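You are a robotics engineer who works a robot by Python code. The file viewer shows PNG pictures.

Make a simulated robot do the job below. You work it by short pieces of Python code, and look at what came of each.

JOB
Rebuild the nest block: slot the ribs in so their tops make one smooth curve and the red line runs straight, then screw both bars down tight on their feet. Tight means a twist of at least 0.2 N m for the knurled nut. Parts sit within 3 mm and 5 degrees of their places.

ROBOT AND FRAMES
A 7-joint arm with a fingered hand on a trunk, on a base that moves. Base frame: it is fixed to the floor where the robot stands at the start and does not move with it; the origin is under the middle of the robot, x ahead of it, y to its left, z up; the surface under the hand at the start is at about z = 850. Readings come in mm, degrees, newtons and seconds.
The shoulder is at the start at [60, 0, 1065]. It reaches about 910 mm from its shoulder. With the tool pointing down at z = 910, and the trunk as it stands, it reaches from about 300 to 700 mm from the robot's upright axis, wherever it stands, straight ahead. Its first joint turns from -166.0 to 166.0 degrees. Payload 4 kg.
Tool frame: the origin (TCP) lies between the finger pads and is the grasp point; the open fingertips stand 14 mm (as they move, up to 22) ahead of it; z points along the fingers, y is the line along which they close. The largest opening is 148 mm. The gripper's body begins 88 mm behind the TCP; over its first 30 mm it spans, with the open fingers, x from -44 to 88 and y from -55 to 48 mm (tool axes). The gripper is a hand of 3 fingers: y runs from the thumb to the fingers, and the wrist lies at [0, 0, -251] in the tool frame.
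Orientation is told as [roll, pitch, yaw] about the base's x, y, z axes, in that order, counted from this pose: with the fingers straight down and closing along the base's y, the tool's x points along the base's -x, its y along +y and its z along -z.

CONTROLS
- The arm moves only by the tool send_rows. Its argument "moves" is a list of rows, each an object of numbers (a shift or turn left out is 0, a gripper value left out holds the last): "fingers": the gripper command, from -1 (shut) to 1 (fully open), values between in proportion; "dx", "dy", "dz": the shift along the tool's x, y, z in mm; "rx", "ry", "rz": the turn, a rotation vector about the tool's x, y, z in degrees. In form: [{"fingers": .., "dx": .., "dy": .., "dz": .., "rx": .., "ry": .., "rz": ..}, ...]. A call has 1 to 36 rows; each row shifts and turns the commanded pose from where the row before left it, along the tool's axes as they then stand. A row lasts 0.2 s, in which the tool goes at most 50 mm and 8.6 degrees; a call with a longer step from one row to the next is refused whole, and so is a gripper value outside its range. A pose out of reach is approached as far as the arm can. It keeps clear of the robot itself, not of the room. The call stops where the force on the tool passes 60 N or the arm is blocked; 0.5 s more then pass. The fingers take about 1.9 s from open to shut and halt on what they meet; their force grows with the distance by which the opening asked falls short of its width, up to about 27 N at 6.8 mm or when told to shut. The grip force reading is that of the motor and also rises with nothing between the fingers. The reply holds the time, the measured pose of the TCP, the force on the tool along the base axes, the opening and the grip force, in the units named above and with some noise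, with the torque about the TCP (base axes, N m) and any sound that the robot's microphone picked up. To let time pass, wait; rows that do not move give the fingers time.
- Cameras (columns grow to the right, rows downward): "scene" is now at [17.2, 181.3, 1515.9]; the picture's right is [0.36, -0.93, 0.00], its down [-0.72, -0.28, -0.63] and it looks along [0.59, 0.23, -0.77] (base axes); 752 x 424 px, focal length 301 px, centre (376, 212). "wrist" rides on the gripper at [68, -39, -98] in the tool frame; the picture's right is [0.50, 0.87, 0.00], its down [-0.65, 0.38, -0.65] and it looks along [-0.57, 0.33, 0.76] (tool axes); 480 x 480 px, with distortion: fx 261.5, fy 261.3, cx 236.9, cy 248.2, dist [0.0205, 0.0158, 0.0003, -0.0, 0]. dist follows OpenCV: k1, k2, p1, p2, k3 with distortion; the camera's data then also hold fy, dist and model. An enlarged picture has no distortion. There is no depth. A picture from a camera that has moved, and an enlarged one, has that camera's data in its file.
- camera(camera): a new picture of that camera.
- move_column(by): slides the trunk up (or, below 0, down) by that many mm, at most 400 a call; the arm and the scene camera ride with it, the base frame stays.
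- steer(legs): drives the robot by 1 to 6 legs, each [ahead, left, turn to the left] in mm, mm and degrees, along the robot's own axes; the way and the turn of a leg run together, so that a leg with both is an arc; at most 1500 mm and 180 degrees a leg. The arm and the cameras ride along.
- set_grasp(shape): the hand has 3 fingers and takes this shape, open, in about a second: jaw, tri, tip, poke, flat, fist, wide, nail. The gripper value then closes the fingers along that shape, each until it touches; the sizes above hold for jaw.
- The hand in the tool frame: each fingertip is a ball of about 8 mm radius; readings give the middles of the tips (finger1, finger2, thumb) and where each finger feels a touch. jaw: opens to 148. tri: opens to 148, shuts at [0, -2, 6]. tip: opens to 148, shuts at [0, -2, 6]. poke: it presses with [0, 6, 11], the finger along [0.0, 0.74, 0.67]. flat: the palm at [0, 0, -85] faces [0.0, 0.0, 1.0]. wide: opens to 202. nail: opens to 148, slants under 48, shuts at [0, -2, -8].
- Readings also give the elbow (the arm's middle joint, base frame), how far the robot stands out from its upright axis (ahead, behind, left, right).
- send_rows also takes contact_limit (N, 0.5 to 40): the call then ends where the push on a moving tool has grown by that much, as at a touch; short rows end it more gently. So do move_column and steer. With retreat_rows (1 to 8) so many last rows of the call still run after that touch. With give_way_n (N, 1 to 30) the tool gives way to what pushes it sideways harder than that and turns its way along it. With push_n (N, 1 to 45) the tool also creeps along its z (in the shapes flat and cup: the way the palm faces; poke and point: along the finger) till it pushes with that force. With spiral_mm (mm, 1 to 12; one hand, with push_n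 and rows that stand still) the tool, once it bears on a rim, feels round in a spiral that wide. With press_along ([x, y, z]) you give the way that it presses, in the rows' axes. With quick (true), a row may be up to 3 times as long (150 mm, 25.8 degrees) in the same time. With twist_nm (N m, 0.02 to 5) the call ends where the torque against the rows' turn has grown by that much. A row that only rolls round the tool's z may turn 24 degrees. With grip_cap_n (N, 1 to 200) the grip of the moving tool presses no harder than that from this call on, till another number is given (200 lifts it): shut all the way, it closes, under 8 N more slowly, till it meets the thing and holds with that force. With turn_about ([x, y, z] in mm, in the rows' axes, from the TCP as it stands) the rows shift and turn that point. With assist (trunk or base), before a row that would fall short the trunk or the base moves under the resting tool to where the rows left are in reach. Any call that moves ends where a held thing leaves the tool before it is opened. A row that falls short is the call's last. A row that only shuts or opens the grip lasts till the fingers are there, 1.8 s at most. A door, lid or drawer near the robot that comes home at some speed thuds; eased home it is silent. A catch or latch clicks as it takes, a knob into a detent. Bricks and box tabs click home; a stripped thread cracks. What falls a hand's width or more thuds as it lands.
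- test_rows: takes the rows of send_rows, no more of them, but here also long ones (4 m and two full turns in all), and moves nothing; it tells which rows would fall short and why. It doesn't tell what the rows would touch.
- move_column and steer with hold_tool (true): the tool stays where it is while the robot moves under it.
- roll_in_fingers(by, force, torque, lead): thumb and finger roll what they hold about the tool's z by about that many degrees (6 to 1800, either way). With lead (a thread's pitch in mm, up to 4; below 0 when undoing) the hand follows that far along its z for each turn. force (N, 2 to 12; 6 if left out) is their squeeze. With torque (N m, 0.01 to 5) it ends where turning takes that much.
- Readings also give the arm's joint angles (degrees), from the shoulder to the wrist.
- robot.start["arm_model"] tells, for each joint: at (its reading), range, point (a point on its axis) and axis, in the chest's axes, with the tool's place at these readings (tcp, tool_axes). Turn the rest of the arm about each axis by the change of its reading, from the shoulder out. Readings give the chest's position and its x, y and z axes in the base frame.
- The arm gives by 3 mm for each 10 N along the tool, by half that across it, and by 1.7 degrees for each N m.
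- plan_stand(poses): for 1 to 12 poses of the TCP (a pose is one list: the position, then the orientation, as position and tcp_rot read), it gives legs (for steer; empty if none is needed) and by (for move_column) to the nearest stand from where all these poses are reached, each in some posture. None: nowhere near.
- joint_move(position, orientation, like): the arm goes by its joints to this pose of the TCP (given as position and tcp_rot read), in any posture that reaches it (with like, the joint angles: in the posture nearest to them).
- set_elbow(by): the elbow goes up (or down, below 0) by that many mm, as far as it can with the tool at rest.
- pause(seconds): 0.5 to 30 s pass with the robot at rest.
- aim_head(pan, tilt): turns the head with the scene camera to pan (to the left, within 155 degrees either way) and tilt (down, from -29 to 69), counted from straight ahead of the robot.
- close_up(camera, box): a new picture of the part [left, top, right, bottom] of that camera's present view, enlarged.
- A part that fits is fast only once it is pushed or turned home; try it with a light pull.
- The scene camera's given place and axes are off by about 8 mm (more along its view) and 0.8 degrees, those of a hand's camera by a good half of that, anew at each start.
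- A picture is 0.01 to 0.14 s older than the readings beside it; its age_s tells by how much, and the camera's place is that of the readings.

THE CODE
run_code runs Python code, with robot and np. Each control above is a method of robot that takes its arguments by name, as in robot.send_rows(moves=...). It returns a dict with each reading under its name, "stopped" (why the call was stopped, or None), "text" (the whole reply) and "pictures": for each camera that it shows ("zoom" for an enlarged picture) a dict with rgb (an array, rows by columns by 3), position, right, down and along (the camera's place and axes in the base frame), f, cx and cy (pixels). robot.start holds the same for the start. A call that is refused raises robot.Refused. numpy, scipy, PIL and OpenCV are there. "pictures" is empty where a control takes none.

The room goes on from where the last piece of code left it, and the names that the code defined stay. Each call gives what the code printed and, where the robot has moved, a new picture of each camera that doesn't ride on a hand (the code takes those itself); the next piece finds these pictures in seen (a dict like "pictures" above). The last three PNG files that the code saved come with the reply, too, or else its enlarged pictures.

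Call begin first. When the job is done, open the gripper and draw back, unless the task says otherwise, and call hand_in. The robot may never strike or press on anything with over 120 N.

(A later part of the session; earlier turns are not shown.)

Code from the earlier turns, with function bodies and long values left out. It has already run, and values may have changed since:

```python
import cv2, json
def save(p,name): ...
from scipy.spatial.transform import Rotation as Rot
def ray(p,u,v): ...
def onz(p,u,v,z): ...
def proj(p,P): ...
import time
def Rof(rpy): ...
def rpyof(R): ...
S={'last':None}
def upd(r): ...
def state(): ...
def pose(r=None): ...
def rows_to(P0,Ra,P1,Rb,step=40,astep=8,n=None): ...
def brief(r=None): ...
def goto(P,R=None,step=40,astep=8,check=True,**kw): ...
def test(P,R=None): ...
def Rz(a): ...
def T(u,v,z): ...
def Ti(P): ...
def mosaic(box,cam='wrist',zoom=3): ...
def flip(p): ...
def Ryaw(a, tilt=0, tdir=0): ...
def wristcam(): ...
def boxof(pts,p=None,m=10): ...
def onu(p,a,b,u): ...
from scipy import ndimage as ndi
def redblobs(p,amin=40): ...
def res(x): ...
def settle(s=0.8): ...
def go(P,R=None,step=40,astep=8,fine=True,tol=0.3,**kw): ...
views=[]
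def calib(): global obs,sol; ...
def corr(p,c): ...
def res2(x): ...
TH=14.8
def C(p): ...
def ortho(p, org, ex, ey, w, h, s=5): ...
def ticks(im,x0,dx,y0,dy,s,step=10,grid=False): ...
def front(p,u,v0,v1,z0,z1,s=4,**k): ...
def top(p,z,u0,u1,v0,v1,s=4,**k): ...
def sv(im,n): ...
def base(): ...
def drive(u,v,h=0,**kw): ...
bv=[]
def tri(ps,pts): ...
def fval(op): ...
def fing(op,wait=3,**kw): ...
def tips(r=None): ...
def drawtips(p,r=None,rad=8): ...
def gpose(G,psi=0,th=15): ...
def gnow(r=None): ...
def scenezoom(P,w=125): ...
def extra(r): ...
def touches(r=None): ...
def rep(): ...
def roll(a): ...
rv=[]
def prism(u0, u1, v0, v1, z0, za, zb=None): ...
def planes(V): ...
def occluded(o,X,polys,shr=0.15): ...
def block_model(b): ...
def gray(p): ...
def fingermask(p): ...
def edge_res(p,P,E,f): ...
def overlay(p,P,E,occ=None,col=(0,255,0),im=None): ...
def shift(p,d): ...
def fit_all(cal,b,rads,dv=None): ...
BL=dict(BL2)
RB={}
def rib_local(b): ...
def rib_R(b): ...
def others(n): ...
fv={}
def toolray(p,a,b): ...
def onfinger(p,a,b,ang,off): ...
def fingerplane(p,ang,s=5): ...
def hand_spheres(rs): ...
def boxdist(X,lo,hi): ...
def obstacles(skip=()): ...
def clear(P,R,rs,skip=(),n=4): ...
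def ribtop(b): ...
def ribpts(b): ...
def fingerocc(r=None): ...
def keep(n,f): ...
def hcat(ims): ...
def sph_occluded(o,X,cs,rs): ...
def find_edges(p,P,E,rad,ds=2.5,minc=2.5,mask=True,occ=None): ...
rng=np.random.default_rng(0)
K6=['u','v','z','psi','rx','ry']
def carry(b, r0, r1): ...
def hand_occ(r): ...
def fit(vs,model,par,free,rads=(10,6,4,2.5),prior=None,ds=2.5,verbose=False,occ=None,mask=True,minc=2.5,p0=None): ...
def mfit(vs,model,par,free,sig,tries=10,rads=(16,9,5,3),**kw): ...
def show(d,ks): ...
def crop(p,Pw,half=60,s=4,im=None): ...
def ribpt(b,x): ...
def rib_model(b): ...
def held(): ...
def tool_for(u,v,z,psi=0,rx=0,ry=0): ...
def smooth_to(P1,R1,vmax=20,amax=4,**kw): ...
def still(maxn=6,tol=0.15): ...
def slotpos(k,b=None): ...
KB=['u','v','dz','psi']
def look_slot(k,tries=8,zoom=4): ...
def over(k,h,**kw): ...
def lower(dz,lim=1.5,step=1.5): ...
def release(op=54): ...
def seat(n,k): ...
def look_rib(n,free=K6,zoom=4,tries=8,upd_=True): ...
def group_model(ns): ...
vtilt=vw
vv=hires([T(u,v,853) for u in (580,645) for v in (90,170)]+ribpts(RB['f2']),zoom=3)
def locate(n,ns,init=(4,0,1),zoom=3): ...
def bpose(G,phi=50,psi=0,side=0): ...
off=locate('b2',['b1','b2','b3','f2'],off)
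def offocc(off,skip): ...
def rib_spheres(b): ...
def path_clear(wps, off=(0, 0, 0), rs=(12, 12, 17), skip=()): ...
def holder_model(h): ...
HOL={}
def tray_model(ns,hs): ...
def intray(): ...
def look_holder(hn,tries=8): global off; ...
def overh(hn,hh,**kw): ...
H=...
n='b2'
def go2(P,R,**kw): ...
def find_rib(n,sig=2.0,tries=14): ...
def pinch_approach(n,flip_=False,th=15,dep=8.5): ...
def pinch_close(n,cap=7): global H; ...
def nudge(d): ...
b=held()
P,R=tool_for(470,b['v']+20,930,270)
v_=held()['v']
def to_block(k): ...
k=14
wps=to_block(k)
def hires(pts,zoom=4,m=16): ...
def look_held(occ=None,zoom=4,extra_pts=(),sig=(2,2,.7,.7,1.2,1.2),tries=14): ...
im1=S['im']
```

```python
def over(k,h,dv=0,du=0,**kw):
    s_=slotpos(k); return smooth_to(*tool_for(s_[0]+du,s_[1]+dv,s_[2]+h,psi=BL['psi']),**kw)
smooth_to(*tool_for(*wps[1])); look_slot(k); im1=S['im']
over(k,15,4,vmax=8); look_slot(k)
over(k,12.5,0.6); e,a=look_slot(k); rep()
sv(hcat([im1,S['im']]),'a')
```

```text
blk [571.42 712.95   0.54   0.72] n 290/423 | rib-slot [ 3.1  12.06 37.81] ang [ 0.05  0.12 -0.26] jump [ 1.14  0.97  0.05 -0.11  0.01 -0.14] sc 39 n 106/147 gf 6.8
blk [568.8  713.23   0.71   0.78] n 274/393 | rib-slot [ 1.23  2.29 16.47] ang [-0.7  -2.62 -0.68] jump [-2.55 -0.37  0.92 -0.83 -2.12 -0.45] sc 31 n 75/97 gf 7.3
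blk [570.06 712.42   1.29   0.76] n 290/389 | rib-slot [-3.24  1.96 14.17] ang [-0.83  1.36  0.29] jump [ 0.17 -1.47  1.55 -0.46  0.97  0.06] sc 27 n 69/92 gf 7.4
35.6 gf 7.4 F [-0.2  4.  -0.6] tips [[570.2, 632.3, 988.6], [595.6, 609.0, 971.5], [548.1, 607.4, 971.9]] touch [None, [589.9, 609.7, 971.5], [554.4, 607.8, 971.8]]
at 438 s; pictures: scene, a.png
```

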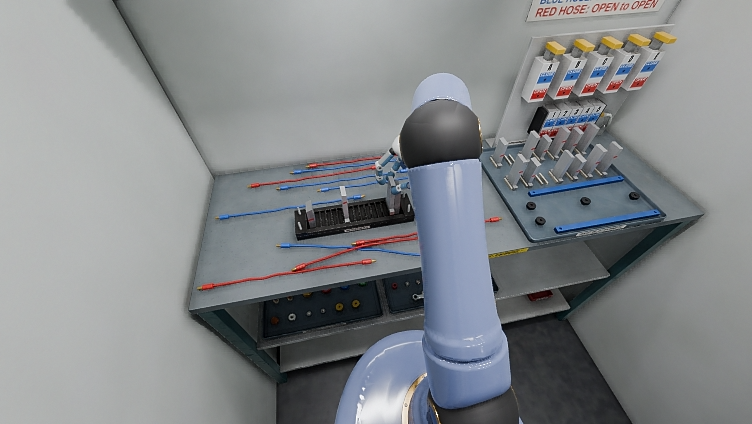

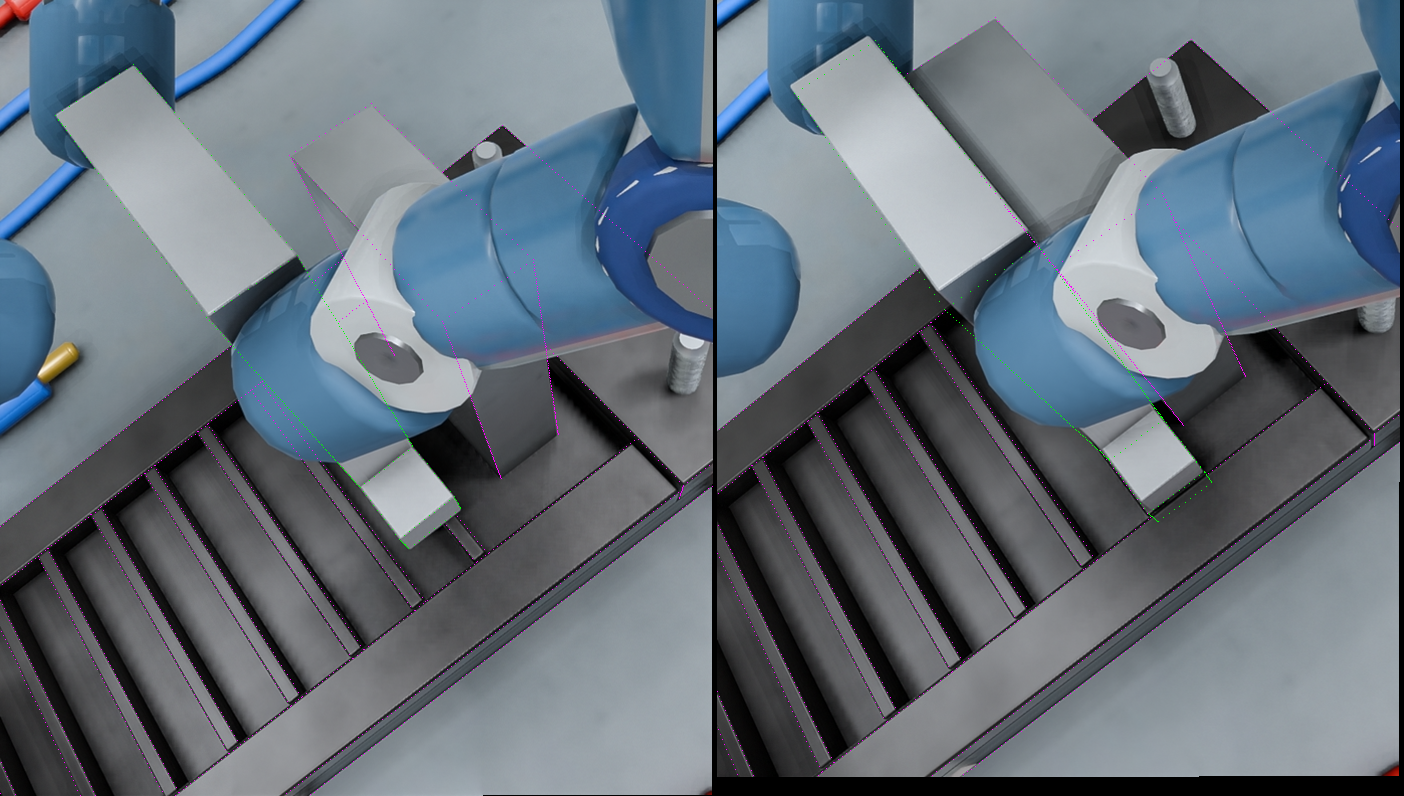

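```python
nudge([0,3,0]); rep()
pr=held(); vw=hires(ribpts(pr),zoom=4)
def dbg(vw,b,occ=None,rad=10):
    P,E=rib_model(b); im=overlay(vw,P,E); F=find_edges(vw,P,E,rad,ds=1.5,occ=occ)
    for q in F[2]: cv2.circle(im,(int(q[0]),int(q[1])),1,(255,0,0),-1)
    cs,rs=hand_occ(vw['state'])
    for c,r_ in list(zip(cs,rs))[-14:]:
        q=proj(vw,c); d=(c-vw['position'])@vw['along']; cv2.circle(im,(int(q[0]),int(q[1])),int(r_*vw['f']/d),(255,255,0),1)
    return im[::-1,::-1]
res_=[]
for i in range(30):
    p=dict(pr)
    for k_,s_ in zip(K6,(3,2,1,.7,1.5,1.5)): p[k_]+=rng.normal()*s_
    f=fit([vw],rib_model,p,K6,rads=(16,9,5,3),p0=pr,ds=1.5,prior={'z':0.3}); res_.append(f)
res_.sort(key=lambda f:-f['sc'])
for f in res_[:8]: show(f,K6)
sv(hcat([dbg(vw,pr),dbg(vw,res_[0],rad=3)]),'a')
```

```text
asked [0 3 0] got [ 0.6   1.78 -0.38] [-5.5, 38.5, -28.3, 81.4, 43.4, 80.3, -65.2]
35.6 gf 6.9 F [-0.1  0.1 -1.5] tips [[570.8, 634.1, 988.1], [596.2, 610.9, 971.1], [548.7, 609.1, 971.6]] touch [None, [589.9, 610.2, 971.0], [555.3, 609.2, 971.2]]
{'u': 569.07, 'v': 612.62, 'z': 878.62, 'psi': 1.14, 'rx': 1.89, 'ry': 0.87, 'med': 0.28, 'n': 122.0, 'N': 143.0, 'sc': 40.84}
{'u': 568.03, 'v': 610.34, 'z': 884.23, 'psi': -3.33, 'rx': 0.94, 'ry': 0.04, 'med': 1.04, 'n': 91.0, 'N': 187.0, 'sc': 38.06}
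{'u': 568.82, 'v': 612.71, 'z': 882.5, 'psi': 1.48, 'rx': 2.23, 'ry': -1.1, 'med': 0.6, 'n': 113.0, 'N': 143.0, 'sc': 35.85}
{'u': 568.82, 'v': 612.71, 'z': 882.5, 'psi': 1.49, 'rx': 2.23, 'ry': -1.1, 'med': 0.59, 'n': 112.0, 'N': 141.0, 'sc': 35.67}
{'u': 568.83, 'v': 612.71, 'z': 882.5, 'psi': 1.49, 'rx': 2.23, 'ry': -1.1, 'med': 0.59, 'n': 111.0, 'N': 140.0, 'sc': 35.5}
{'u': 568.83, 'v': 612.71, 'z': 882.5, 'psi': 1.49, 'rx': 2.23, 'ry': -1.1, 'med': 0.59, 'n': 111.0, 'N': 140.0, 'sc': 35.49}
{'u': 568.32, 'v': 612.96, 'z': 881.12, 'psi': 2.09, 'rx': 2.26, 'ry': 1.77, 'med': 0.52, 'n': 93.0, 'N': 126.0, 'sc': 34.8}
{'u': 569.52, 'v': 612.72, 'z': 878.99, 'psi': 1.31, 'rx': 2.02, 'ry': -0.82, 'med': 0.31, 'n': 103.0, 'N': 134.0, 'sc': 34.62}
at 440 s; pictures: scene, a.png
```

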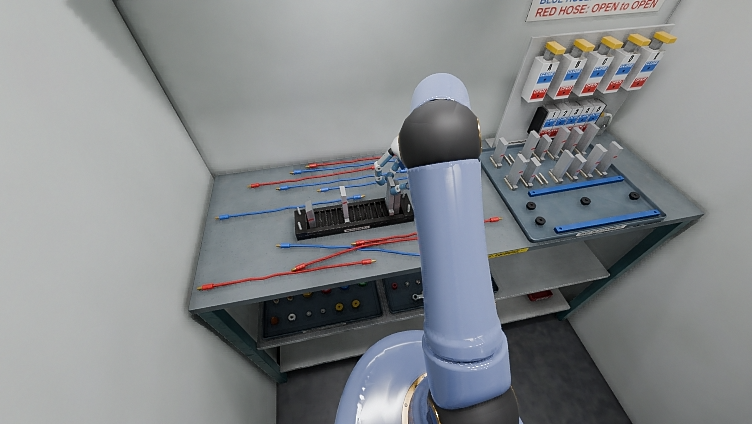

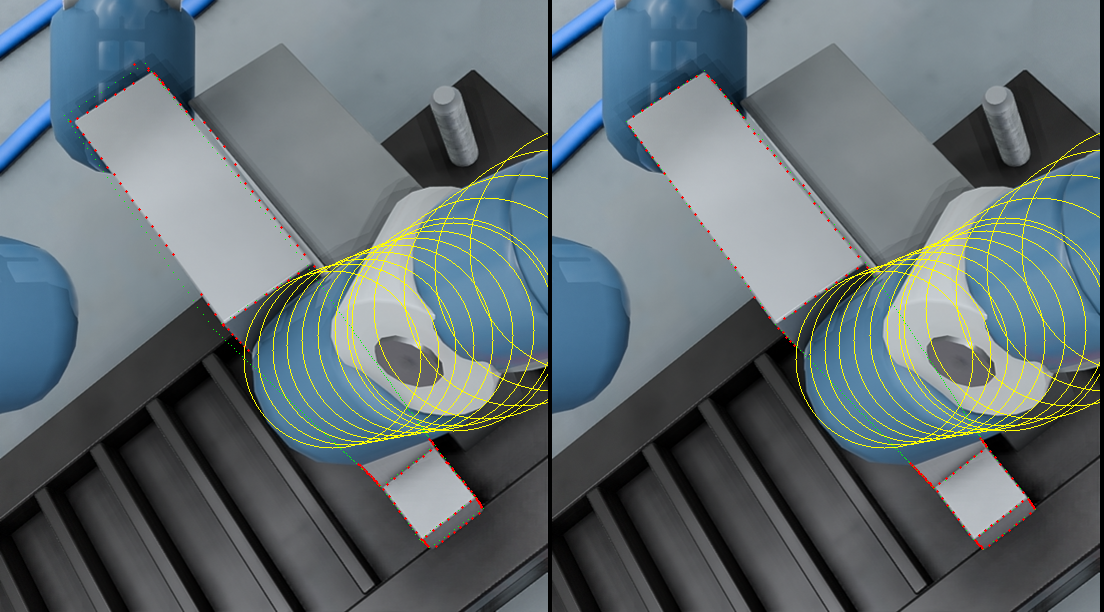

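```python
L=[];A_=[]
for v_ in [C(x) for x in views+bv+rv]+[vtilt,vw,S['vw'],vv]+list(fv.values()):
    P,R=pose(v_['state']); A=np.stack([v_['right'],v_['down'],v_['along']],1)
    L.append(R.T@(v_['position']-P)); A_.append(R.T@A)
L=np.array(L); Rm=Rot.from_matrix(np.array(A_)); mean=Rm.mean()
print(L.mean(0),L.std(0)); print(np.degrees((mean.inv()*Rm).as_rotvec()).std(0)); print(L[-10:])
```

```text
[ 66.83 -42.17 -95.86] [0.92 1.18 0.78]
[0.08 0.07 0.08]
[[ 65.41 -40.66 -95.08]
 [ 65.79 -40.05 -96.33]
 [ 67.51 -38.67 -97.27]
 [ 66.02 -41.19 -96.74]
 [ 66.88 -43.24 -95.88]
 [ 66.24 -41.98 -97.39]
 [ 66.32 -41.95 -94.66]
 [ 67.71 -43.66 -96.22]
 [ 67.61 -43.63 -96.22]
 [ 67.71 -43.66 -96.22]]
at 440 s; pictures: none, as the robot has not moved
```

```python
CAMP=L.mean(0); CAMR=mean.as_matrix()
def sync():
    p=C(wristcam()); A=np.stack([p['right'],p['down'],p['along']],1); R=A@CAMR.T
    r=dict(S['last']); r.setdefault('raw',r['position']); r['position']=(p['position']-R@CAMP).round(3).tolist(); r['tcp_rot']=rpyof(R).round(3).tolist(); S['last']=r; S['wp']=p; return r
def still(maxn=6,tol=0.15):
    a=np.array(S['last'].get('raw',S['last']['position']))
    for i in range(maxn):
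        r=settle(0.5); b=np.array(r['position'])
        if np.linalg.norm(a-b)<tol: break
        a=b
    return sync()
def hires(pts,zoom=4,m=16):
    if 'raw' not in S['last']: sync()
    mm=mosaic(boxof(pts,S['wp'],m),zoom=zoom); mm['state']=S['last']; gray(mm); return C(mm)
def gradmaps(p,s):
    key='gm%g'%s
    if key not in p:
        g=gray(p); gx=ndi.gaussian_filter(g,0.8,order=(0,1)); gy=ndi.gaussian_filter(g,0.8,order=(1,0)); ms=[]
        for a in np.arange(8)*np.pi/8:
            d=np.abs(gx*np.cos(a)+gy*np.sin(a)); e=np.abs(-gx*np.sin(a)+gy*np.cos(a)); d=np.maximum(d-0.7*e,0); d=d/(d+4.0)
            ms.append(ndi.gaussian_filter(d,s) if s>0 else d)
        p[key]=np.array(ms)
    return p[key]
def fit_rib(vw,pr,st=(0.7,0.7,0.7),sa=(0.8,1.2,1.2),occ=None,pivot=None,free=K6,rounds=2):
    h=(pr['hl']+pr['hr'])/2-8 if pivot is None else pivot; piv=np.array([0,0,h]); Rb=rib_R(pr); c0=np.array([pr['u'],pr['v'],pr['z']])+Rb@piv
    P,E=rib_model(pr); X=[];D=[];I=[]
    for k_,(a,i,j) in enumerate(E):
        Ln=np.linalg.norm(P[a][j]-P[a][i]); n_=max(6,int(Ln/2.5)); m_=min(0.2,1.2/Ln)
        for t in np.linspace(m_,1-m_,n_): X.append(P[a][i]+(P[a][j]-P[a][i])*t); D.append((P[a][j]-P[a][i])/Ln); I.append(k_)
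    X,D,I=np.array(X),np.array(D),np.array(I); o=np.array(vw['position'])
    ok=~occluded(o,X,list(P)+list(occ or []))&~sph_occluded(o,X,*hand_occ(vw['state'])); X,D,I=X[ok],D[ok],I[ok]
    w=1/np.sqrt(np.maximum(np.bincount(I)[I],4)); dq=proj(vw,X+D*0.1)-proj(vw,X); ob=np.round((np.arctan2(dq[:,0],-dq[:,1])%np.pi)/(np.pi/8)).astype(int)%8
    Xl=Ti(X)-c0; sig=np.r_[st,sa]; H_,W_=vw['rgb'].shape[:2]
    def score(x,s):
        Rs=Rot.from_rotvec(np.radians(x[:,[4,5,3]])).as_matrix(); Y=(np.einsum('nij,mj->nmi',Rs,Xl)+c0+x[:,None,:3])@Rz(TH).T
        q=np.floor(proj(vw,Y)).astype(int); g=gradmaps(vw,s)[ob[None],np.clip(q[...,1],0,H_-1),np.clip(q[...,0],0,W_-1)]
        return (g*w).sum(1)/w.sum()*(1-0.004*((x/np.maximum(sig,1e-6))**2).sum(1))
    cands=[]
    for rd in range(rounds):
        x=rng.normal(size=(6000,6))*sig*1.2; x[0]=0
        for s,jit in [(3.5,0.45),(2.5,0.3),(2.5,0.2),(1.5,0.12),(1.5,0.08),(0.7,0.04)]:
            sc=score(x,s); el=x[np.argsort(-sc)[:60]]
            x=np.r_[el,el[rng.integers(0,60,3000)]+rng.normal(size=(3000,6))*np.minimum(sig,1.2)*jit]
        sc=score(x,0.7); cands.append((sc.max(),x[sc.argmax()]))
    x=max(cands,key=lambda c:c[0])[1]; Dm=Rot.from_rotvec(np.radians(x[[4,5,3]])).as_matrix(); Rn=Dm@Rb; pos=c0+x[:3]-Rn@piv
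    zx=Rn[:,2]; ry=np.degrees(np.arctan2(zx[0],zx[2])); rx=np.degrees(-np.arcsin(zx[1])); Q=Rot.from_euler('xy',[rx,ry],degrees=True).as_matrix().T@Rn; psi=np.degrees(np.arctan2(Q[1,0],Q[0,0]))
    if psi<-90: psi+=360
    b={**pr,'u':pos[0],'v':pos[1],'z':pos[2],'psi':psi,'rx':rx,'ry':ry}
    f=fit([vw],rib_model,b,list(free),rads=(4,3),ds=1.5,occ=occ,prior={'z':0.6,'psi':0.6,'rx':0.3,'ry':0.3}); f['q']=float(max(c[0] for c in cands)); return f
def look_held(occ=None,zoom=4,st=(0.8,0.8,0.8),sa=(1,1.5,1.5)):
    if 'raw' not in S['last']: still()
    pr=held(); vw=hires(ribpts(pr),zoom=zoom)
    f=fit_rib(vw,pr,st,sa,occ=others(H['n']) if occ is None else occ)
    print('held',np.array([f[k] for k in K6]),'jump',np.array([f[k]-pr[k] for k in K6]),'q %.2f n %d/%d'%(f['q'],f['n'],f['N']))
    H.update(b=f,r=S['last']); held(); S['im']=overlay(vw,*rib_model(f))[::-1,::-1]; return vw,f
def look_slot(k,tries=6,zoom=4):
    still(); pr=held(); s_=slotpos(k)
    ex=[T(s_[0]+du,s_[1]+dv_,875) for du in (-44,44) for dv_ in (-20,45)]
    vw=hires(ribpts(pr)+ex,zoom=zoom,m=8); oc=others(H['n'])
    f=fit_rib(vw,pr,occ=oc+block_model(BL)[0][:6])
    g=mfit([vw],block_model,BL,KB,[1,1,.5,.2],occ=oc+rib_model(f)[0],prior={'dz':1.0,'psi':8},ds=3,tries=tries,rads=(10,6,4,2.5))
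    BL.update({k_:g[k_] for k_ in KB}); H.update(b=f,r=S['last']); held()
    s_=slotpos(k); e=np.array([f['u'],f['v'],f['z']])-s_; ps=f['psi']-BL['psi']
    print('blk',np.array([g[k_] for k_ in KB]),'n %d/%d'%(g['n'],g['N']),'| rib-slot',e,'ang',np.array([ps,f['rx'],f['ry']]),'jump',np.array([f[k_]-pr[k_] for k_ in K6]),'q %.2f n %d/%d'%(f['q'],f['n'],f['N']),'F',Ti(S['last']['mean force']).round(1))
    im=overlay(vw,*block_model(BL),occ=oc+rib_model(f)[0],col=(255,0,255)); im=overlay(vw,*rib_model(f),im=im,occ=oc+block_model(BL)[0][:6])
    S['im']=im[::-1,::-1]; S['vw']=vw; S['q']=(f['q'],f['n']/max(1,f['N']),g['n']); return e,np.array([ps,f['rx'],f['ry']])
sync(); H.update(b=res_[0],r=S['last'])
t0=time.time(); e,a=look_slot(k); print(time.time()-t0); im1=S['im']
over(k,12,1.5); e,a=look_slot(k)
sv(hcat([im1,S['im']]),'a')
```

```text
blk [569.44 712.46   0.07   0.78] n 251/349 | rib-slot [-1.78  4.06 11.46] ang [0.1  1.8  0.91] jump [ 0.02 -0.1  -0.16 -0.25 -0.1   0.04] q 0.73 n 125/145 F [-0.1 -0.2 -1.3]
15.203720331192017
blk [570.21 713.37  -0.01   0.7 ] n 251/348 | rib-slot [ 0.17  2.75 12.08] ang [0.06 0.58 0.11] jump [-0.12  0.8   0.08 -0.03  0.5   0.04] q 0.72 n 104/148 F [ 0.  -0.3 -1. ]
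at 442 s; pictures: scene, a.png
```

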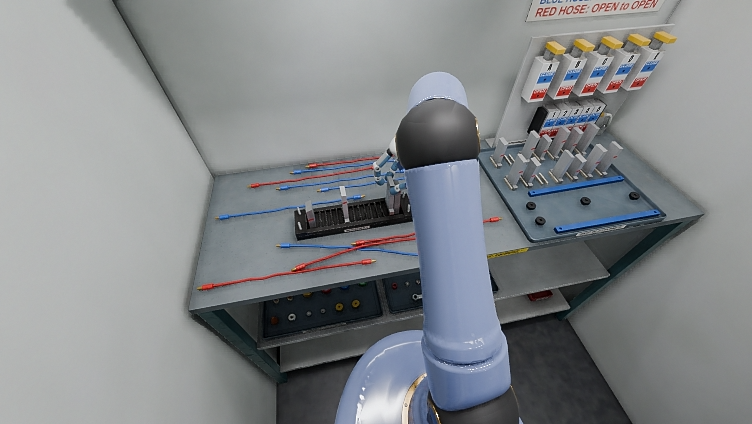

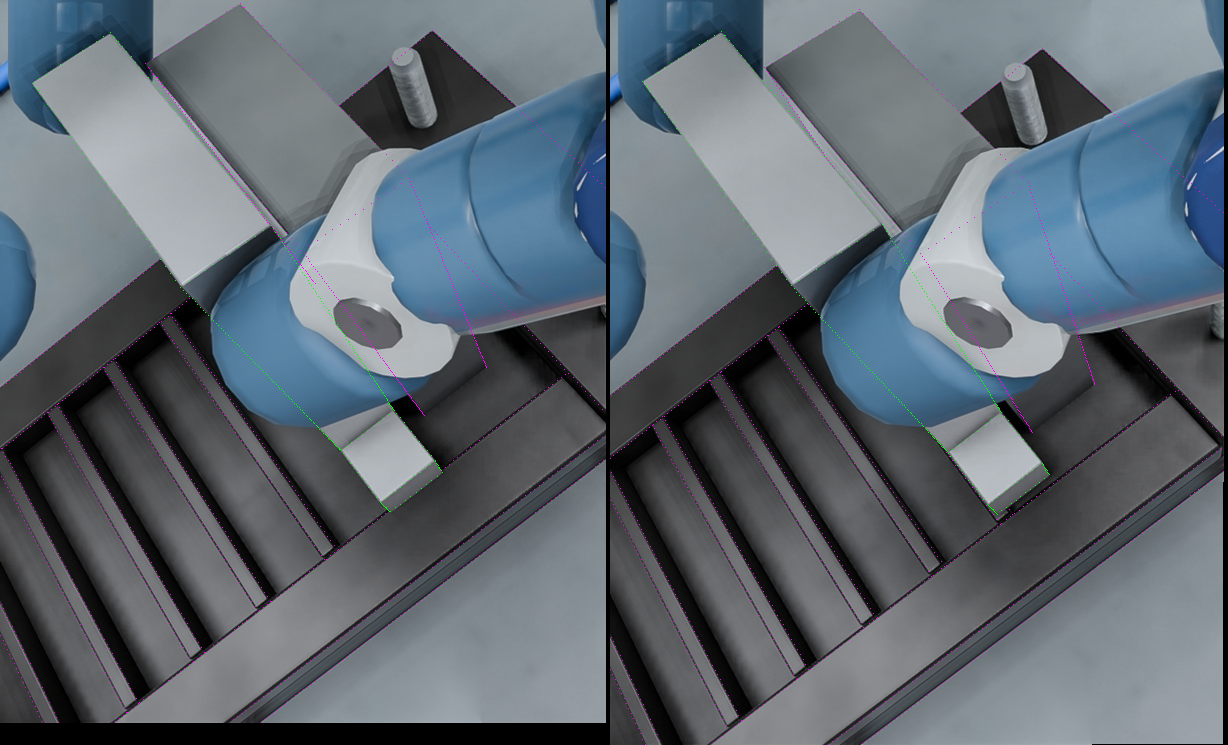

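```python
def good(): 
    if S['q'][0]<0.5 or S['q'][1]<0.55 or S['q'][2]<80: sv(S['im'],'a'); raise RuntimeError('poor fit %s'%(S['q'],))
def align(k,h=11.8,dv=0,tries=6,first=None):
    e,a=first if first is not None else look_slot(k); good()
    for i in range(tries):
        if abs(e[0])<0.7 and abs(e[1]-dv)<0.5 and abs(a[0])<0.8 and abs(a[1])<1.0 and abs(a[2])<1.2 and 9.3<e[2]<14.5: return e,a
        over(k,h,dv); e,a=look_slot(k); good()
    return e,a
def insert(k,dv=0,first=None):
    for attempt in range(3):
        e,a=align(k,dv=dv,first=first); first=None
        if abs(e[0])>1.2 or abs(e[1]-dv)>1.0: raise RuntimeError('not aligned')
        lower(e[2]-4,lim=2); e,a=look_slot(k); good()
        if e[2]<6.3: break
        print('not in; up again'); P,R=pose(); smooth_to(P+[0,0,4],R)
    else: raise RuntimeError('did not enter')
    for i in range(3):
        lower(e[2]+1.2,lim=2,step=1); e,a=look_slot(k); good()
        if e[2]<1.3: break
    else: raise RuntimeError('not seated')
    return e,a
e,a=insert(k,0,(e,a)); sv(S['im'],'a')
```

```text
blk [569.36 712.58   0.37   0.74] n 241/319 | rib-slot [ 0.44  0.03 11.31] ang [ 0.11  0.09 -0.14] jump [-0.03  0.14 -0.    0.03  0.07  0.03] q 0.77 n 129/148 F [-0.3  0.5 -0.7]
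lowered 6.9 stop None F [ 0.08 -0.14 -1.6 ]
blk [571.49 712.83   0.89   0.81] n 247/332 | rib-slot [0.38 0.29 4.59] ang [ 0.09  0.1  -0.31] jump [-0.01  0.07 -0.01  0.01  0.07 -0.01] q 0.72 n 120/146 F [-0.2 -0.  -1.1]
lowered 4.1 stop stopped in row 6: the force on the tool changed by as much as was asked; the commanded pose now lies on the row's line, as far along as the tool got F [-0.04 -0.09 -1.16]
blk [571.24 713.63  -0.36   0.64] n 250/319 | rib-slot [ 0.77 -0.09  0.23] ang [ 0.14 -0.09 -0.04] jump [-0.15 -0.35 -0.03  0.03 -0.23  0.12] q 0.72 n 108/137 F [-0.1  0.5 -1. ]
at 450 s; pictures: scene, a.png
```

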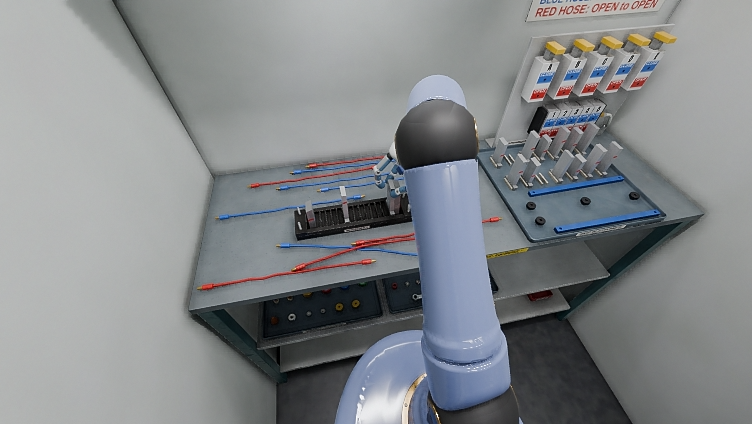

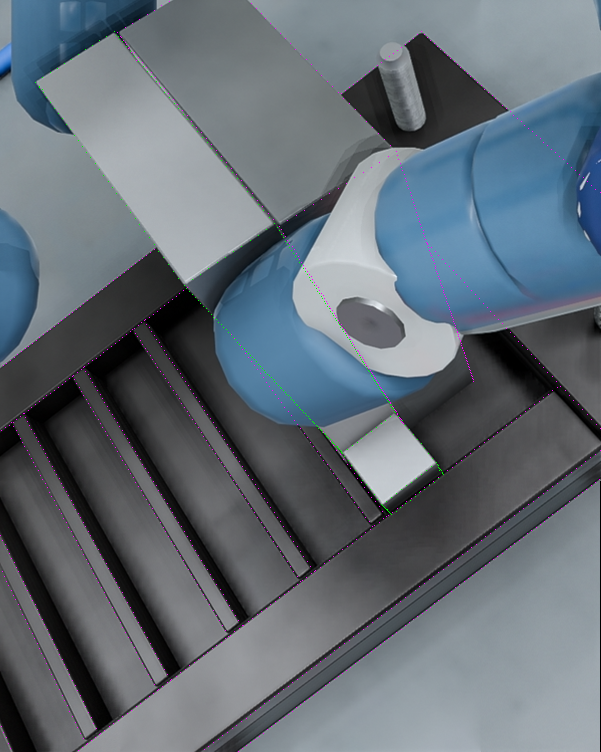

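```python
SLOT={}
def find_rib(n,sig=2.0,tries=0):
    still(); vw=hires(ribpts(RB[n]),zoom=4,m=14); oc=others(n)+block_model(BL)[0]
    f=fit_rib(vw,RB[n],(sig,sig,sig*0.6),(0.5,0.15,0.15),occ=oc,free=K6[:4])
    print(n,'at',np.array([f[k_] for k_ in K6]),'jump',np.array([f[k_]-RB[n][k_] for k_ in K6[:4]]),'q %.2f n %d/%d'%(f['q'],f['n'],f['N']))
    S['im']=overlay(vw,*rib_model(f),occ=oc)[::-1,::-1]; S['vw']=vw
    if f['n']<0.55*f['N'] or f['q']<0.5: sv(S['im'],'a'); raise RuntimeError('poor fit')
    f['rx']=f['ry']=0; keep(n,f); return f
def finish(k):
    global H
    n=H['n']; fing(54,4); still(); t=S['last'].get('touch')
    if t and any(t): rep(); raise RuntimeError('still touching')
    seat(n,k); SLOT[n]=k; H={}
    P,R=pose(); r=goto(P+[0,0,32],R,step=4,contact_limit=2)
    if r['stopped']: raise RuntimeError('touched on the way up')
    f=find_rib(n,1.0); seat(n,k)
finish(14); im1=S['im']
n='f3'; seat(n,6)
P,R=pose(); smooth_to(P+[0,0,25],R)
pinch_approach(n,False,15); pinch_close(n)
sv(hcat([im1,S['im']]),'a')
```

```text
b2 at [571.53 608.09 867.52   0.91  -0.01   0.05] jump [-0.88 -1.55  0.95  0.27] q 0.57 n 99/119
clear [(41.1, 'endL', 2), (93.3, 'b2', 20)]
f3 at [571.04 736.4  866.56   1.33  -0.03  -0.  ] jump [ 0.06 -1.23 -0.02  0.69] q 0.61 n 259/301
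f3 at [570.03 736.81 867.96   1.35  -0.02   0.04] jump [-1.01  0.41  1.41  0.02] q 0.59 n 242/284
f3 at [570.53 736.75 867.12   1.21  -0.1   -0.09] jump [ 0.51 -0.06 -0.85 -0.15] q 0.61 n 246/295
pinch point error [-0.28 -0.07 -0.6 ]
35.5 gf 7.2 F [-0.3 -0.1 -0. ] tips [[569.9, 764.8, 972.7], [595.6, 738.0, 962.3], [548.8, 737.0, 960.9]] touch [None, [591.1, 738.0, 961.9], [554.1, 736.8, 961.4]]
35.6 gf 6.6 F [-0.4  0.5 -1.1] tips [[569.5, 765.1, 986.6], [596.0, 737.7, 976.5], [548.3, 737.3, 974.7]] touch [None, [589.0, 737.0, 974.9], [554.4, 736.9, 975.4]]
held [571.03 737.27 880.83   1.16  -0.63  -0.2 ] jump [ 1.02  0.34 -0.16  0.06 -0.58 -0.22] q 0.64 n 247/284
at 474 s; pictures: scene, a.png
```

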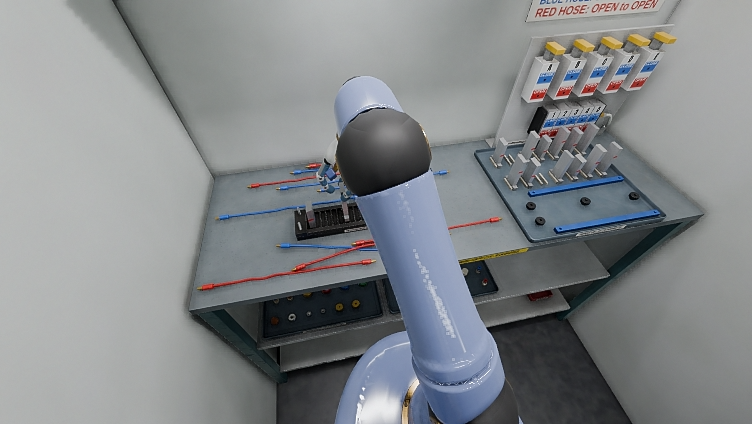

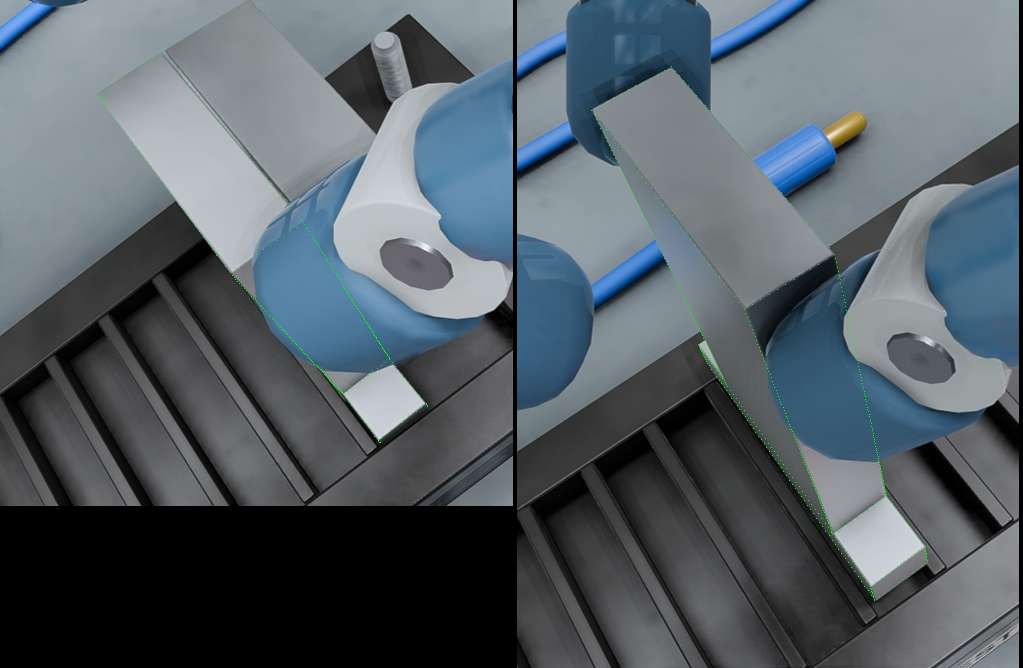

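```python
k=13; b=held(); s_=slotpos(k)
wps=[(b['u'],b['v'],s_[2]+25,BL['psi']),(s_[0],s_[1]+8,s_[2]+25,BL['psi']),(s_[0],s_[1]+1,s_[2]+13,BL['psi'])]
print(path_clear(wps+[(s_[0],s_[1],s_[2],BL['psi'])],rs=(15,27,27)))
for w in wps[:2]: smooth_to(*tool_for(*w))
look_slot(k); good(); over(k,13,0.8,vmax=8)
e,a=insert(k); im1=S['im']; finish(k); sv(hcat([im1,S['im']]),'a')
```

```text
[(24.8, 'table', -1), (10.9, 'b2', -1), (2.3, 'b2', 12), (0.9, 'b2', 12)]
blk [570.04 712.99   0.25   0.73] n 243/297 | rib-slot [-1.34  8.39 25.86] ang [-0.94 -0.22  1.07] jump [-1.56 -0.71  0.09 -0.87 -0.12  0.96] q 0.63 n 227/261 F [-0.  -0.4 -1.5]
blk [570.6  711.46   0.85   0.91] n 249/327 | rib-slot [ 0.4   0.29 13.04] ang [-0.41 -0.38 -0.41] jump [-0.05  0.11  0.08  0.05  0.03  0.02] q 0.68 n 237/271 F [-0.1 -0.1 -1. ]
lowered 10.4 stop None F [-0.14 -0.34 -1.43]
blk [571.18 712.64  -0.24   0.72] n 235/312 | rib-slot [0.75 0.49 4.35] ang [ 0.25 -0.61  0.12] jump [-0.49 -0.34  0.04  0.6  -0.36  0.38] q 0.66 n 236/287 F [-0.4  0.2 -1.2]
lowered 3.6 stop stopped in row 6: the force on the tool changed by as much as was asked; the commanded pose now lies on the row's line, as far along as the tool got F [-0.47 -0.13 -0.88]
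blk [570.5  712.32   0.21   0.86] n 256/318 | rib-slot [ 0.7  -0.07  0.42] ang [ 0.3  -0.44  0.15] jump [0.13 0.4  0.07 0.14 0.16 0.  ] q 0.65 n 234/291 F [-0.4  0.  -1.3]
f3 at [572.68 624.75 866.97   1.24   0.01  -0.07] jump [ 0.86  0.42 -0.18  0.38] q 0.63 n 242/261
at 492 s; pictures: scene, a.png
```

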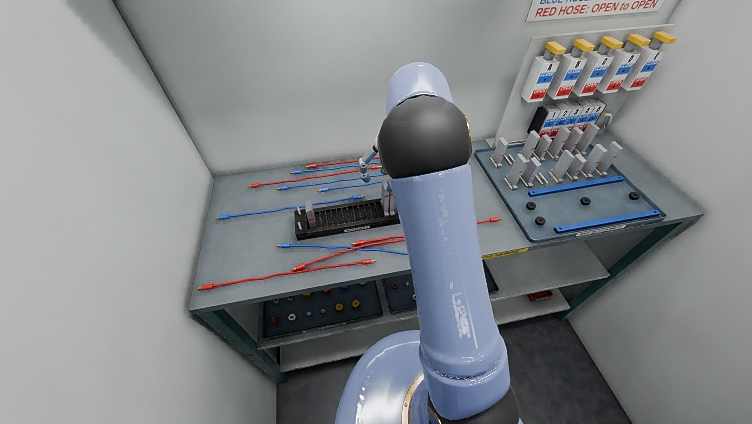

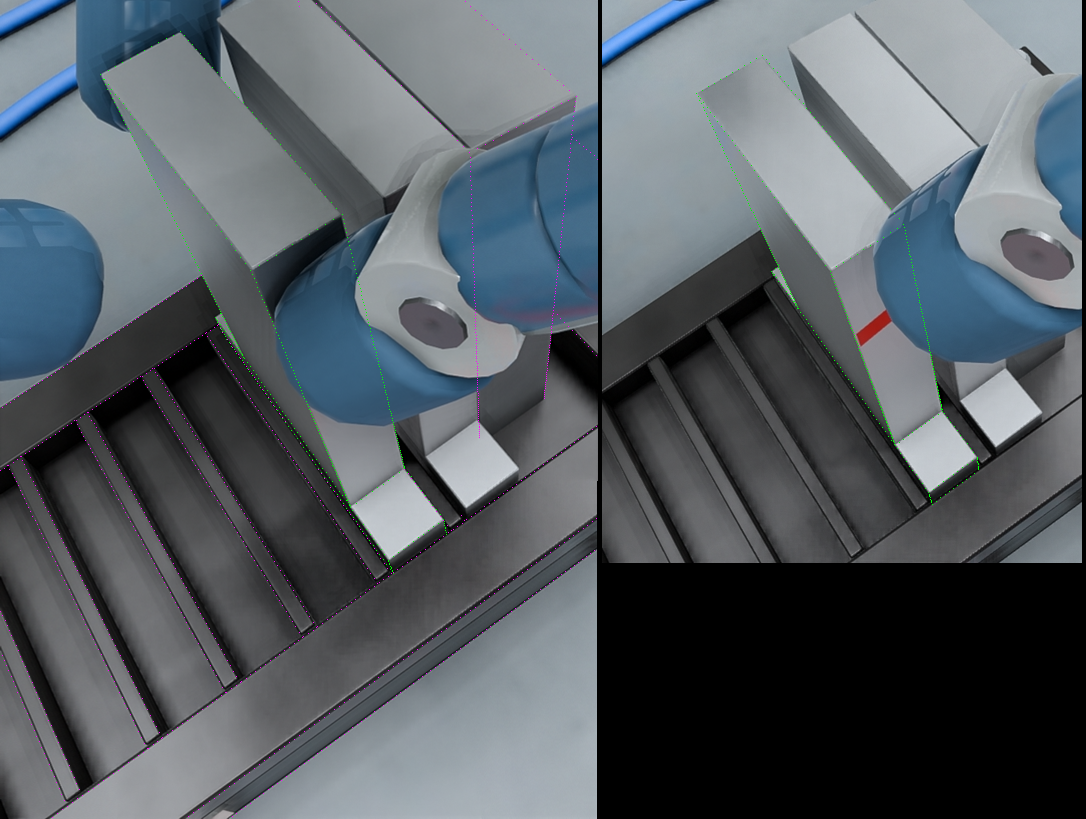

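```python
ps=seen['scene']; print('wall foot',Ti(onz(ps,568,318,0)),Ti(onz(ps,640,410,0)))
def look_holder(hn,tries=6):
    global off
    still(); pr=held(); h=HOL[hn]
    ns=[k_ for k_ in intray() if abs(RB[k_]['v']-h['v'])<70]; hs=[k_ for k_ in HOL if abs(HOL[k_]['v']-h['v'])<70]
    mdl=tray_model(ns,hs); mm=mosaic([110,70,400,370],zoom=3.3); mm['state']=S['last']; gray(mm); vw=C(mm)
    oc=offocc(off,H['n'])
    f=fit_rib(vw,pr,(0.8,0.8,0.8),(1,1.2,2.0),occ=oc)
    g=mfit([vw],mdl,dict(du=off[0],dv=off[1],dz=off[2],g=7.0,w=3.95),['du','dv','dz'],[1.5,1.5,1],occ=rib_model(f)[0],ds=2.5,tries=tries,rads=(10,6,4,2.5))
    off=np.array([g['du'],g['dv'],g['dz']]); H.update(b=f,r=S['last']); held()
    e=np.array([f['u']-h['u'],f['v']-h['v'],f['z']-h['z']])-off; ps=(f['psi']+90)%180-90
    print('off',off,'n %d/%d'%(g['n'],g['N']),'| rib-holder',e,'ang',np.array([ps,f['rx'],f['ry']]),'jump',np.array([f[k_]-pr[k_] for k_ in K6]),'q %.2f n %d/%d'%(f['q'],f['n'],f['N']),'F',Ti(S['last']['mean force']).round(1))
    im=overlay(vw,*mdl(g),occ=rib_model(f)[0],col=(255,0,255)); S['im']=overlay(vw,*rib_model(f),im=im,occ=oc); S['vw']=vw; S['q']=(f['q'],f['n']/max(1,f['N']),g['n']); return e,np.array([ps,f['rx'],f['ry']])
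def into_holder(hn):
    e,a=look_holder(hn); good()
    for attempt in range(3):
        for i in range(5):
            if abs(e[0])<2.5 and abs(e[1])<0.7 and abs(a[0])<1 and abs(a[1])<1 and abs(a[2])<1.2 and 8.7<e[2]<14: break
            overh(hn,11.5); e,a=look_holder(hn); good()
        if abs(e[1])>1.2: raise RuntimeError('not aligned')
        lower(e[2]-3.5,lim=2); e,a=look_holder(hn); good()
        if e[2]<5.8: break
        print('not in; up again'); P,R=pose(); smooth_to(P+[0,0,4],R); e,a=look_holder(hn)
    else: raise RuntimeError('did not enter')
    for i in range(3):
        lower(e[2]+1.2,lim=2,step=1); e,a=look_holder(hn); good()
        if e[2]<1.3: break
    else: raise RuntimeError('not seated')
    return e,a
def leave_holder(hn,op,up):
    global H
    n=H['n']; b=H['b']; fing(op,4); still(); t=S['last'].get('touch')
    RB[n].update(u=b['u']-off[0],v=HOL[hn]['v'],z=853.3,psi=180 if abs(b['psi'])>90 else 0,rx=0,ry=0); H={}
    if t and any(t): rep(); raise RuntimeError('still touching')
    P,R=pose(); r=goto(P+[0,0,up],R,step=4,contact_limit=2)
    if r['stopped']: raise RuntimeError('touched on the way up')
def to_tray(bv_=110):
    g=gnow(); bu,b0=base()[0]
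    smooth_to(*gpose([g[0],g[1],max(g[2],1015)],0,15))
    smooth_to(*gpose([480,b0-10,1030],0,15),vmax=35,amax=6)
    r=drive(0,bv_); still(); print('base',base(),r['stands out'])
    if r['stopped']: raise RuntimeError('drive')
to_tray(110)
n='f6'; off=np.zeros(3)
pinch_approach(n,False,15); pinch_close(n); print('elbow',Ti(S['last']['elbow']))
sv(S['im'],'a')
```

```text
wall foot [ 405.92 -304.98   -0.  ] [  -7.48 -374.1     0.  ]
base (array([  4.17, 108.95]), -0.8000000000000007) [547.0, 312.0, 325.0, 305.0]
clear [(22.2, 'f5', 2), (29.6, 'f7', 11)]
f6 at [612.49 -51.2  852.38   0.17   0.02   0.07] jump [ 0.49  0.5  -1.12  0.17] q 0.59 n 252/315
f6 at [612.25 -51.21 853.42   0.14  -0.03   0.04] jump [-0.24 -0.01  1.04 -0.02] q 0.59 n 263/323
f6 at [610.85 -51.21 852.93   0.09   0.02   0.02] jump [-1.4   0.01 -0.49 -0.06] q 0.59 n 255/319
pinch point error [0.18 0.01 0.48]
35.7 gf 7.5 F [-0.6 -0.3 -0.1] tips [[611.8, -20.5, 959.1], [636.8, -46.8, 947.2], [590.4, -48.3, 947.9]] touch [None, [631.5, -46.1, 948.0], [595.6, -47.3, 948.3]]
35.9 gf 7.3 F [-0.4  0.1 -1.3] tips [[613.1, -21.8, 973.6], [638.1, -48.1, 961.7], [591.7, -49.5, 962.3]] touch [None, [631.8, -48.2, 962.0], [596.9, -49.9, 961.9]]
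held [614.23 -49.45 867.25   1.11  -0.69  -0.44] jump [ 1.89  2.72 -0.09  1.13 -0.86 -0.32] q 0.42 n 232/273
elbow [ 337.06   56.68 1261.3 ]
at 518 s; pictures: scene, a.png
```

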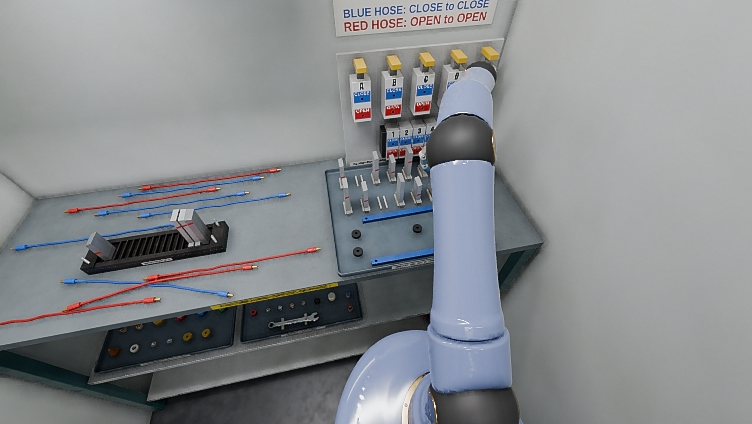

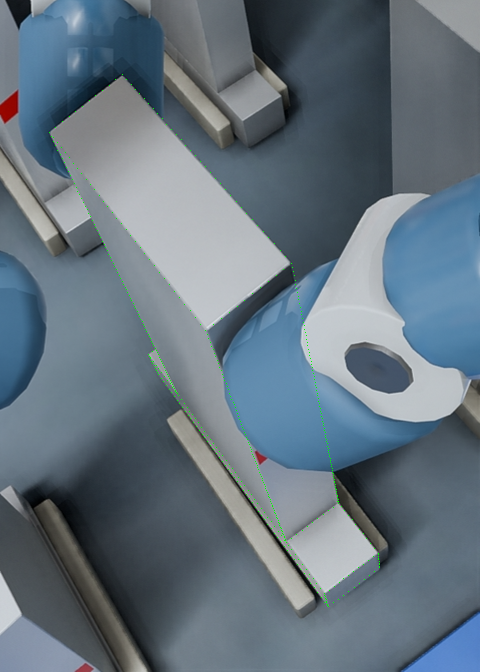

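```python
def pinch_close(n,cap=7):
    global H
    r0=S['last'] if 'raw' in S['last'] else sync()
    fing(45,2,grip_cap_n=cap); r=fing(29,5,grip_cap_n=cap); settle(1.5); rep()
    t=S['last'].get('touch')
    if not t or t[1] is None or t[2] is None: raise RuntimeError('no pinch')
    H=dict(n=n,b=dict(RB[n]),r=r0); z0=RB[n]['z']
    P,R=pose(); goto(P+[0,0,13],R,step=2.5); still()
    vw,f=look_held(occ=others(n)+block_model(BL)[0],st=(1.2,1.2,1.0))
    if f['z']-z0<9 or S['last']['gripper_force']<3 or f['n']<0.55*f['N']: rep(); sv(S['im'],'a'); raise RuntimeError('check hold')
def follow(wps,rs=(15,27,27),off_=(0,0,0),minc=3,vmax=20):
    c=path_clear(wps,off_,rs=rs); print('path',c)
    if min(x[0] for x in c)<minc: raise RuntimeError('path')
    for w in wps: go2(*tool_for(*w),vmax=vmax)
look_held(); b=held(); hv=HOL['f3']['v']
follow([(b['u'],b['v'],895,0),(535,b['v'],895,0),(535,hv,895,0),(612,hv,895,0),(612,hv,868,0)])
into_holder('f3'); im1=S['im']; leave_holder('f3',54,32); find_rib(n,1.0)
sv(hcat([im1[::-1,::-1],S['im']]),'a')
```

```text
held [614.24 -49.46 867.2    1.19  -0.7   -0.43] jump [ 0.01 -0.01 -0.05  0.08 -0.01  0.01] q 0.59 n 245/270
path [(11.2, 'table', -1), (36.5, 'f5', -1), (27.8, 'f4', -1), (38.9, 'f2', -1), (12.0, 'table', -1)]
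off [ 0.06  0.79 -0.75] n 668/957 | rib-holder [-1.35 -2.43 15.43] ang [-0.66 -0.47  0.83] jump [-1.03 -0.83 -0.39 -0.8  -0.37  0.58] q 0.59 n 224/273 F [ 0.1 -0.2 -1.3]
off [ 0.63 -0.14 -0.11] n 650/949 | rib-holder [-0.04 -0.67 11.51] ang [-0.11 -0.39 -0.16] jump [-0.05 -0.23  0.02 -0.05 -0.15  0.02] q 0.59 n 225/277 F [-0.1  0.4 -1.5]
lowered 7.4 stop None F [ 0.   -0.35 -1.27]
off [ 0.58  1.82 -0.84] n 584/944 | rib-holder [ 0.05 -0.59  3.52] ang [ 0.01  0.04 -0.14] jump [ 0.08  0.37 -0.12  0.14  0.24 -0.01] q 0.60 n 223/254 F [-0.5 -0.3 -1.2]
lowered 2.7 stop None F [0.61 0.08 0.09]
off [ 0.53  0.86 -0.77] n 646/945 | rib-holder [-0.31 -0.18 -0.03] ang [-0.11 -0.14 -0.11] jump [-0.1  -0.02  0.32 -0.07 -0.04  0.07] q 0.61 n 235/276 F [0.3 0.2 0.2]
f6 at [612.7  105.64 852.29   0.51   0.03  -0.19] jump [ 1.25  1.78 -1.01  0.51] q 0.57 n 227/299
at 543 s; pictures: scene, a.png
```

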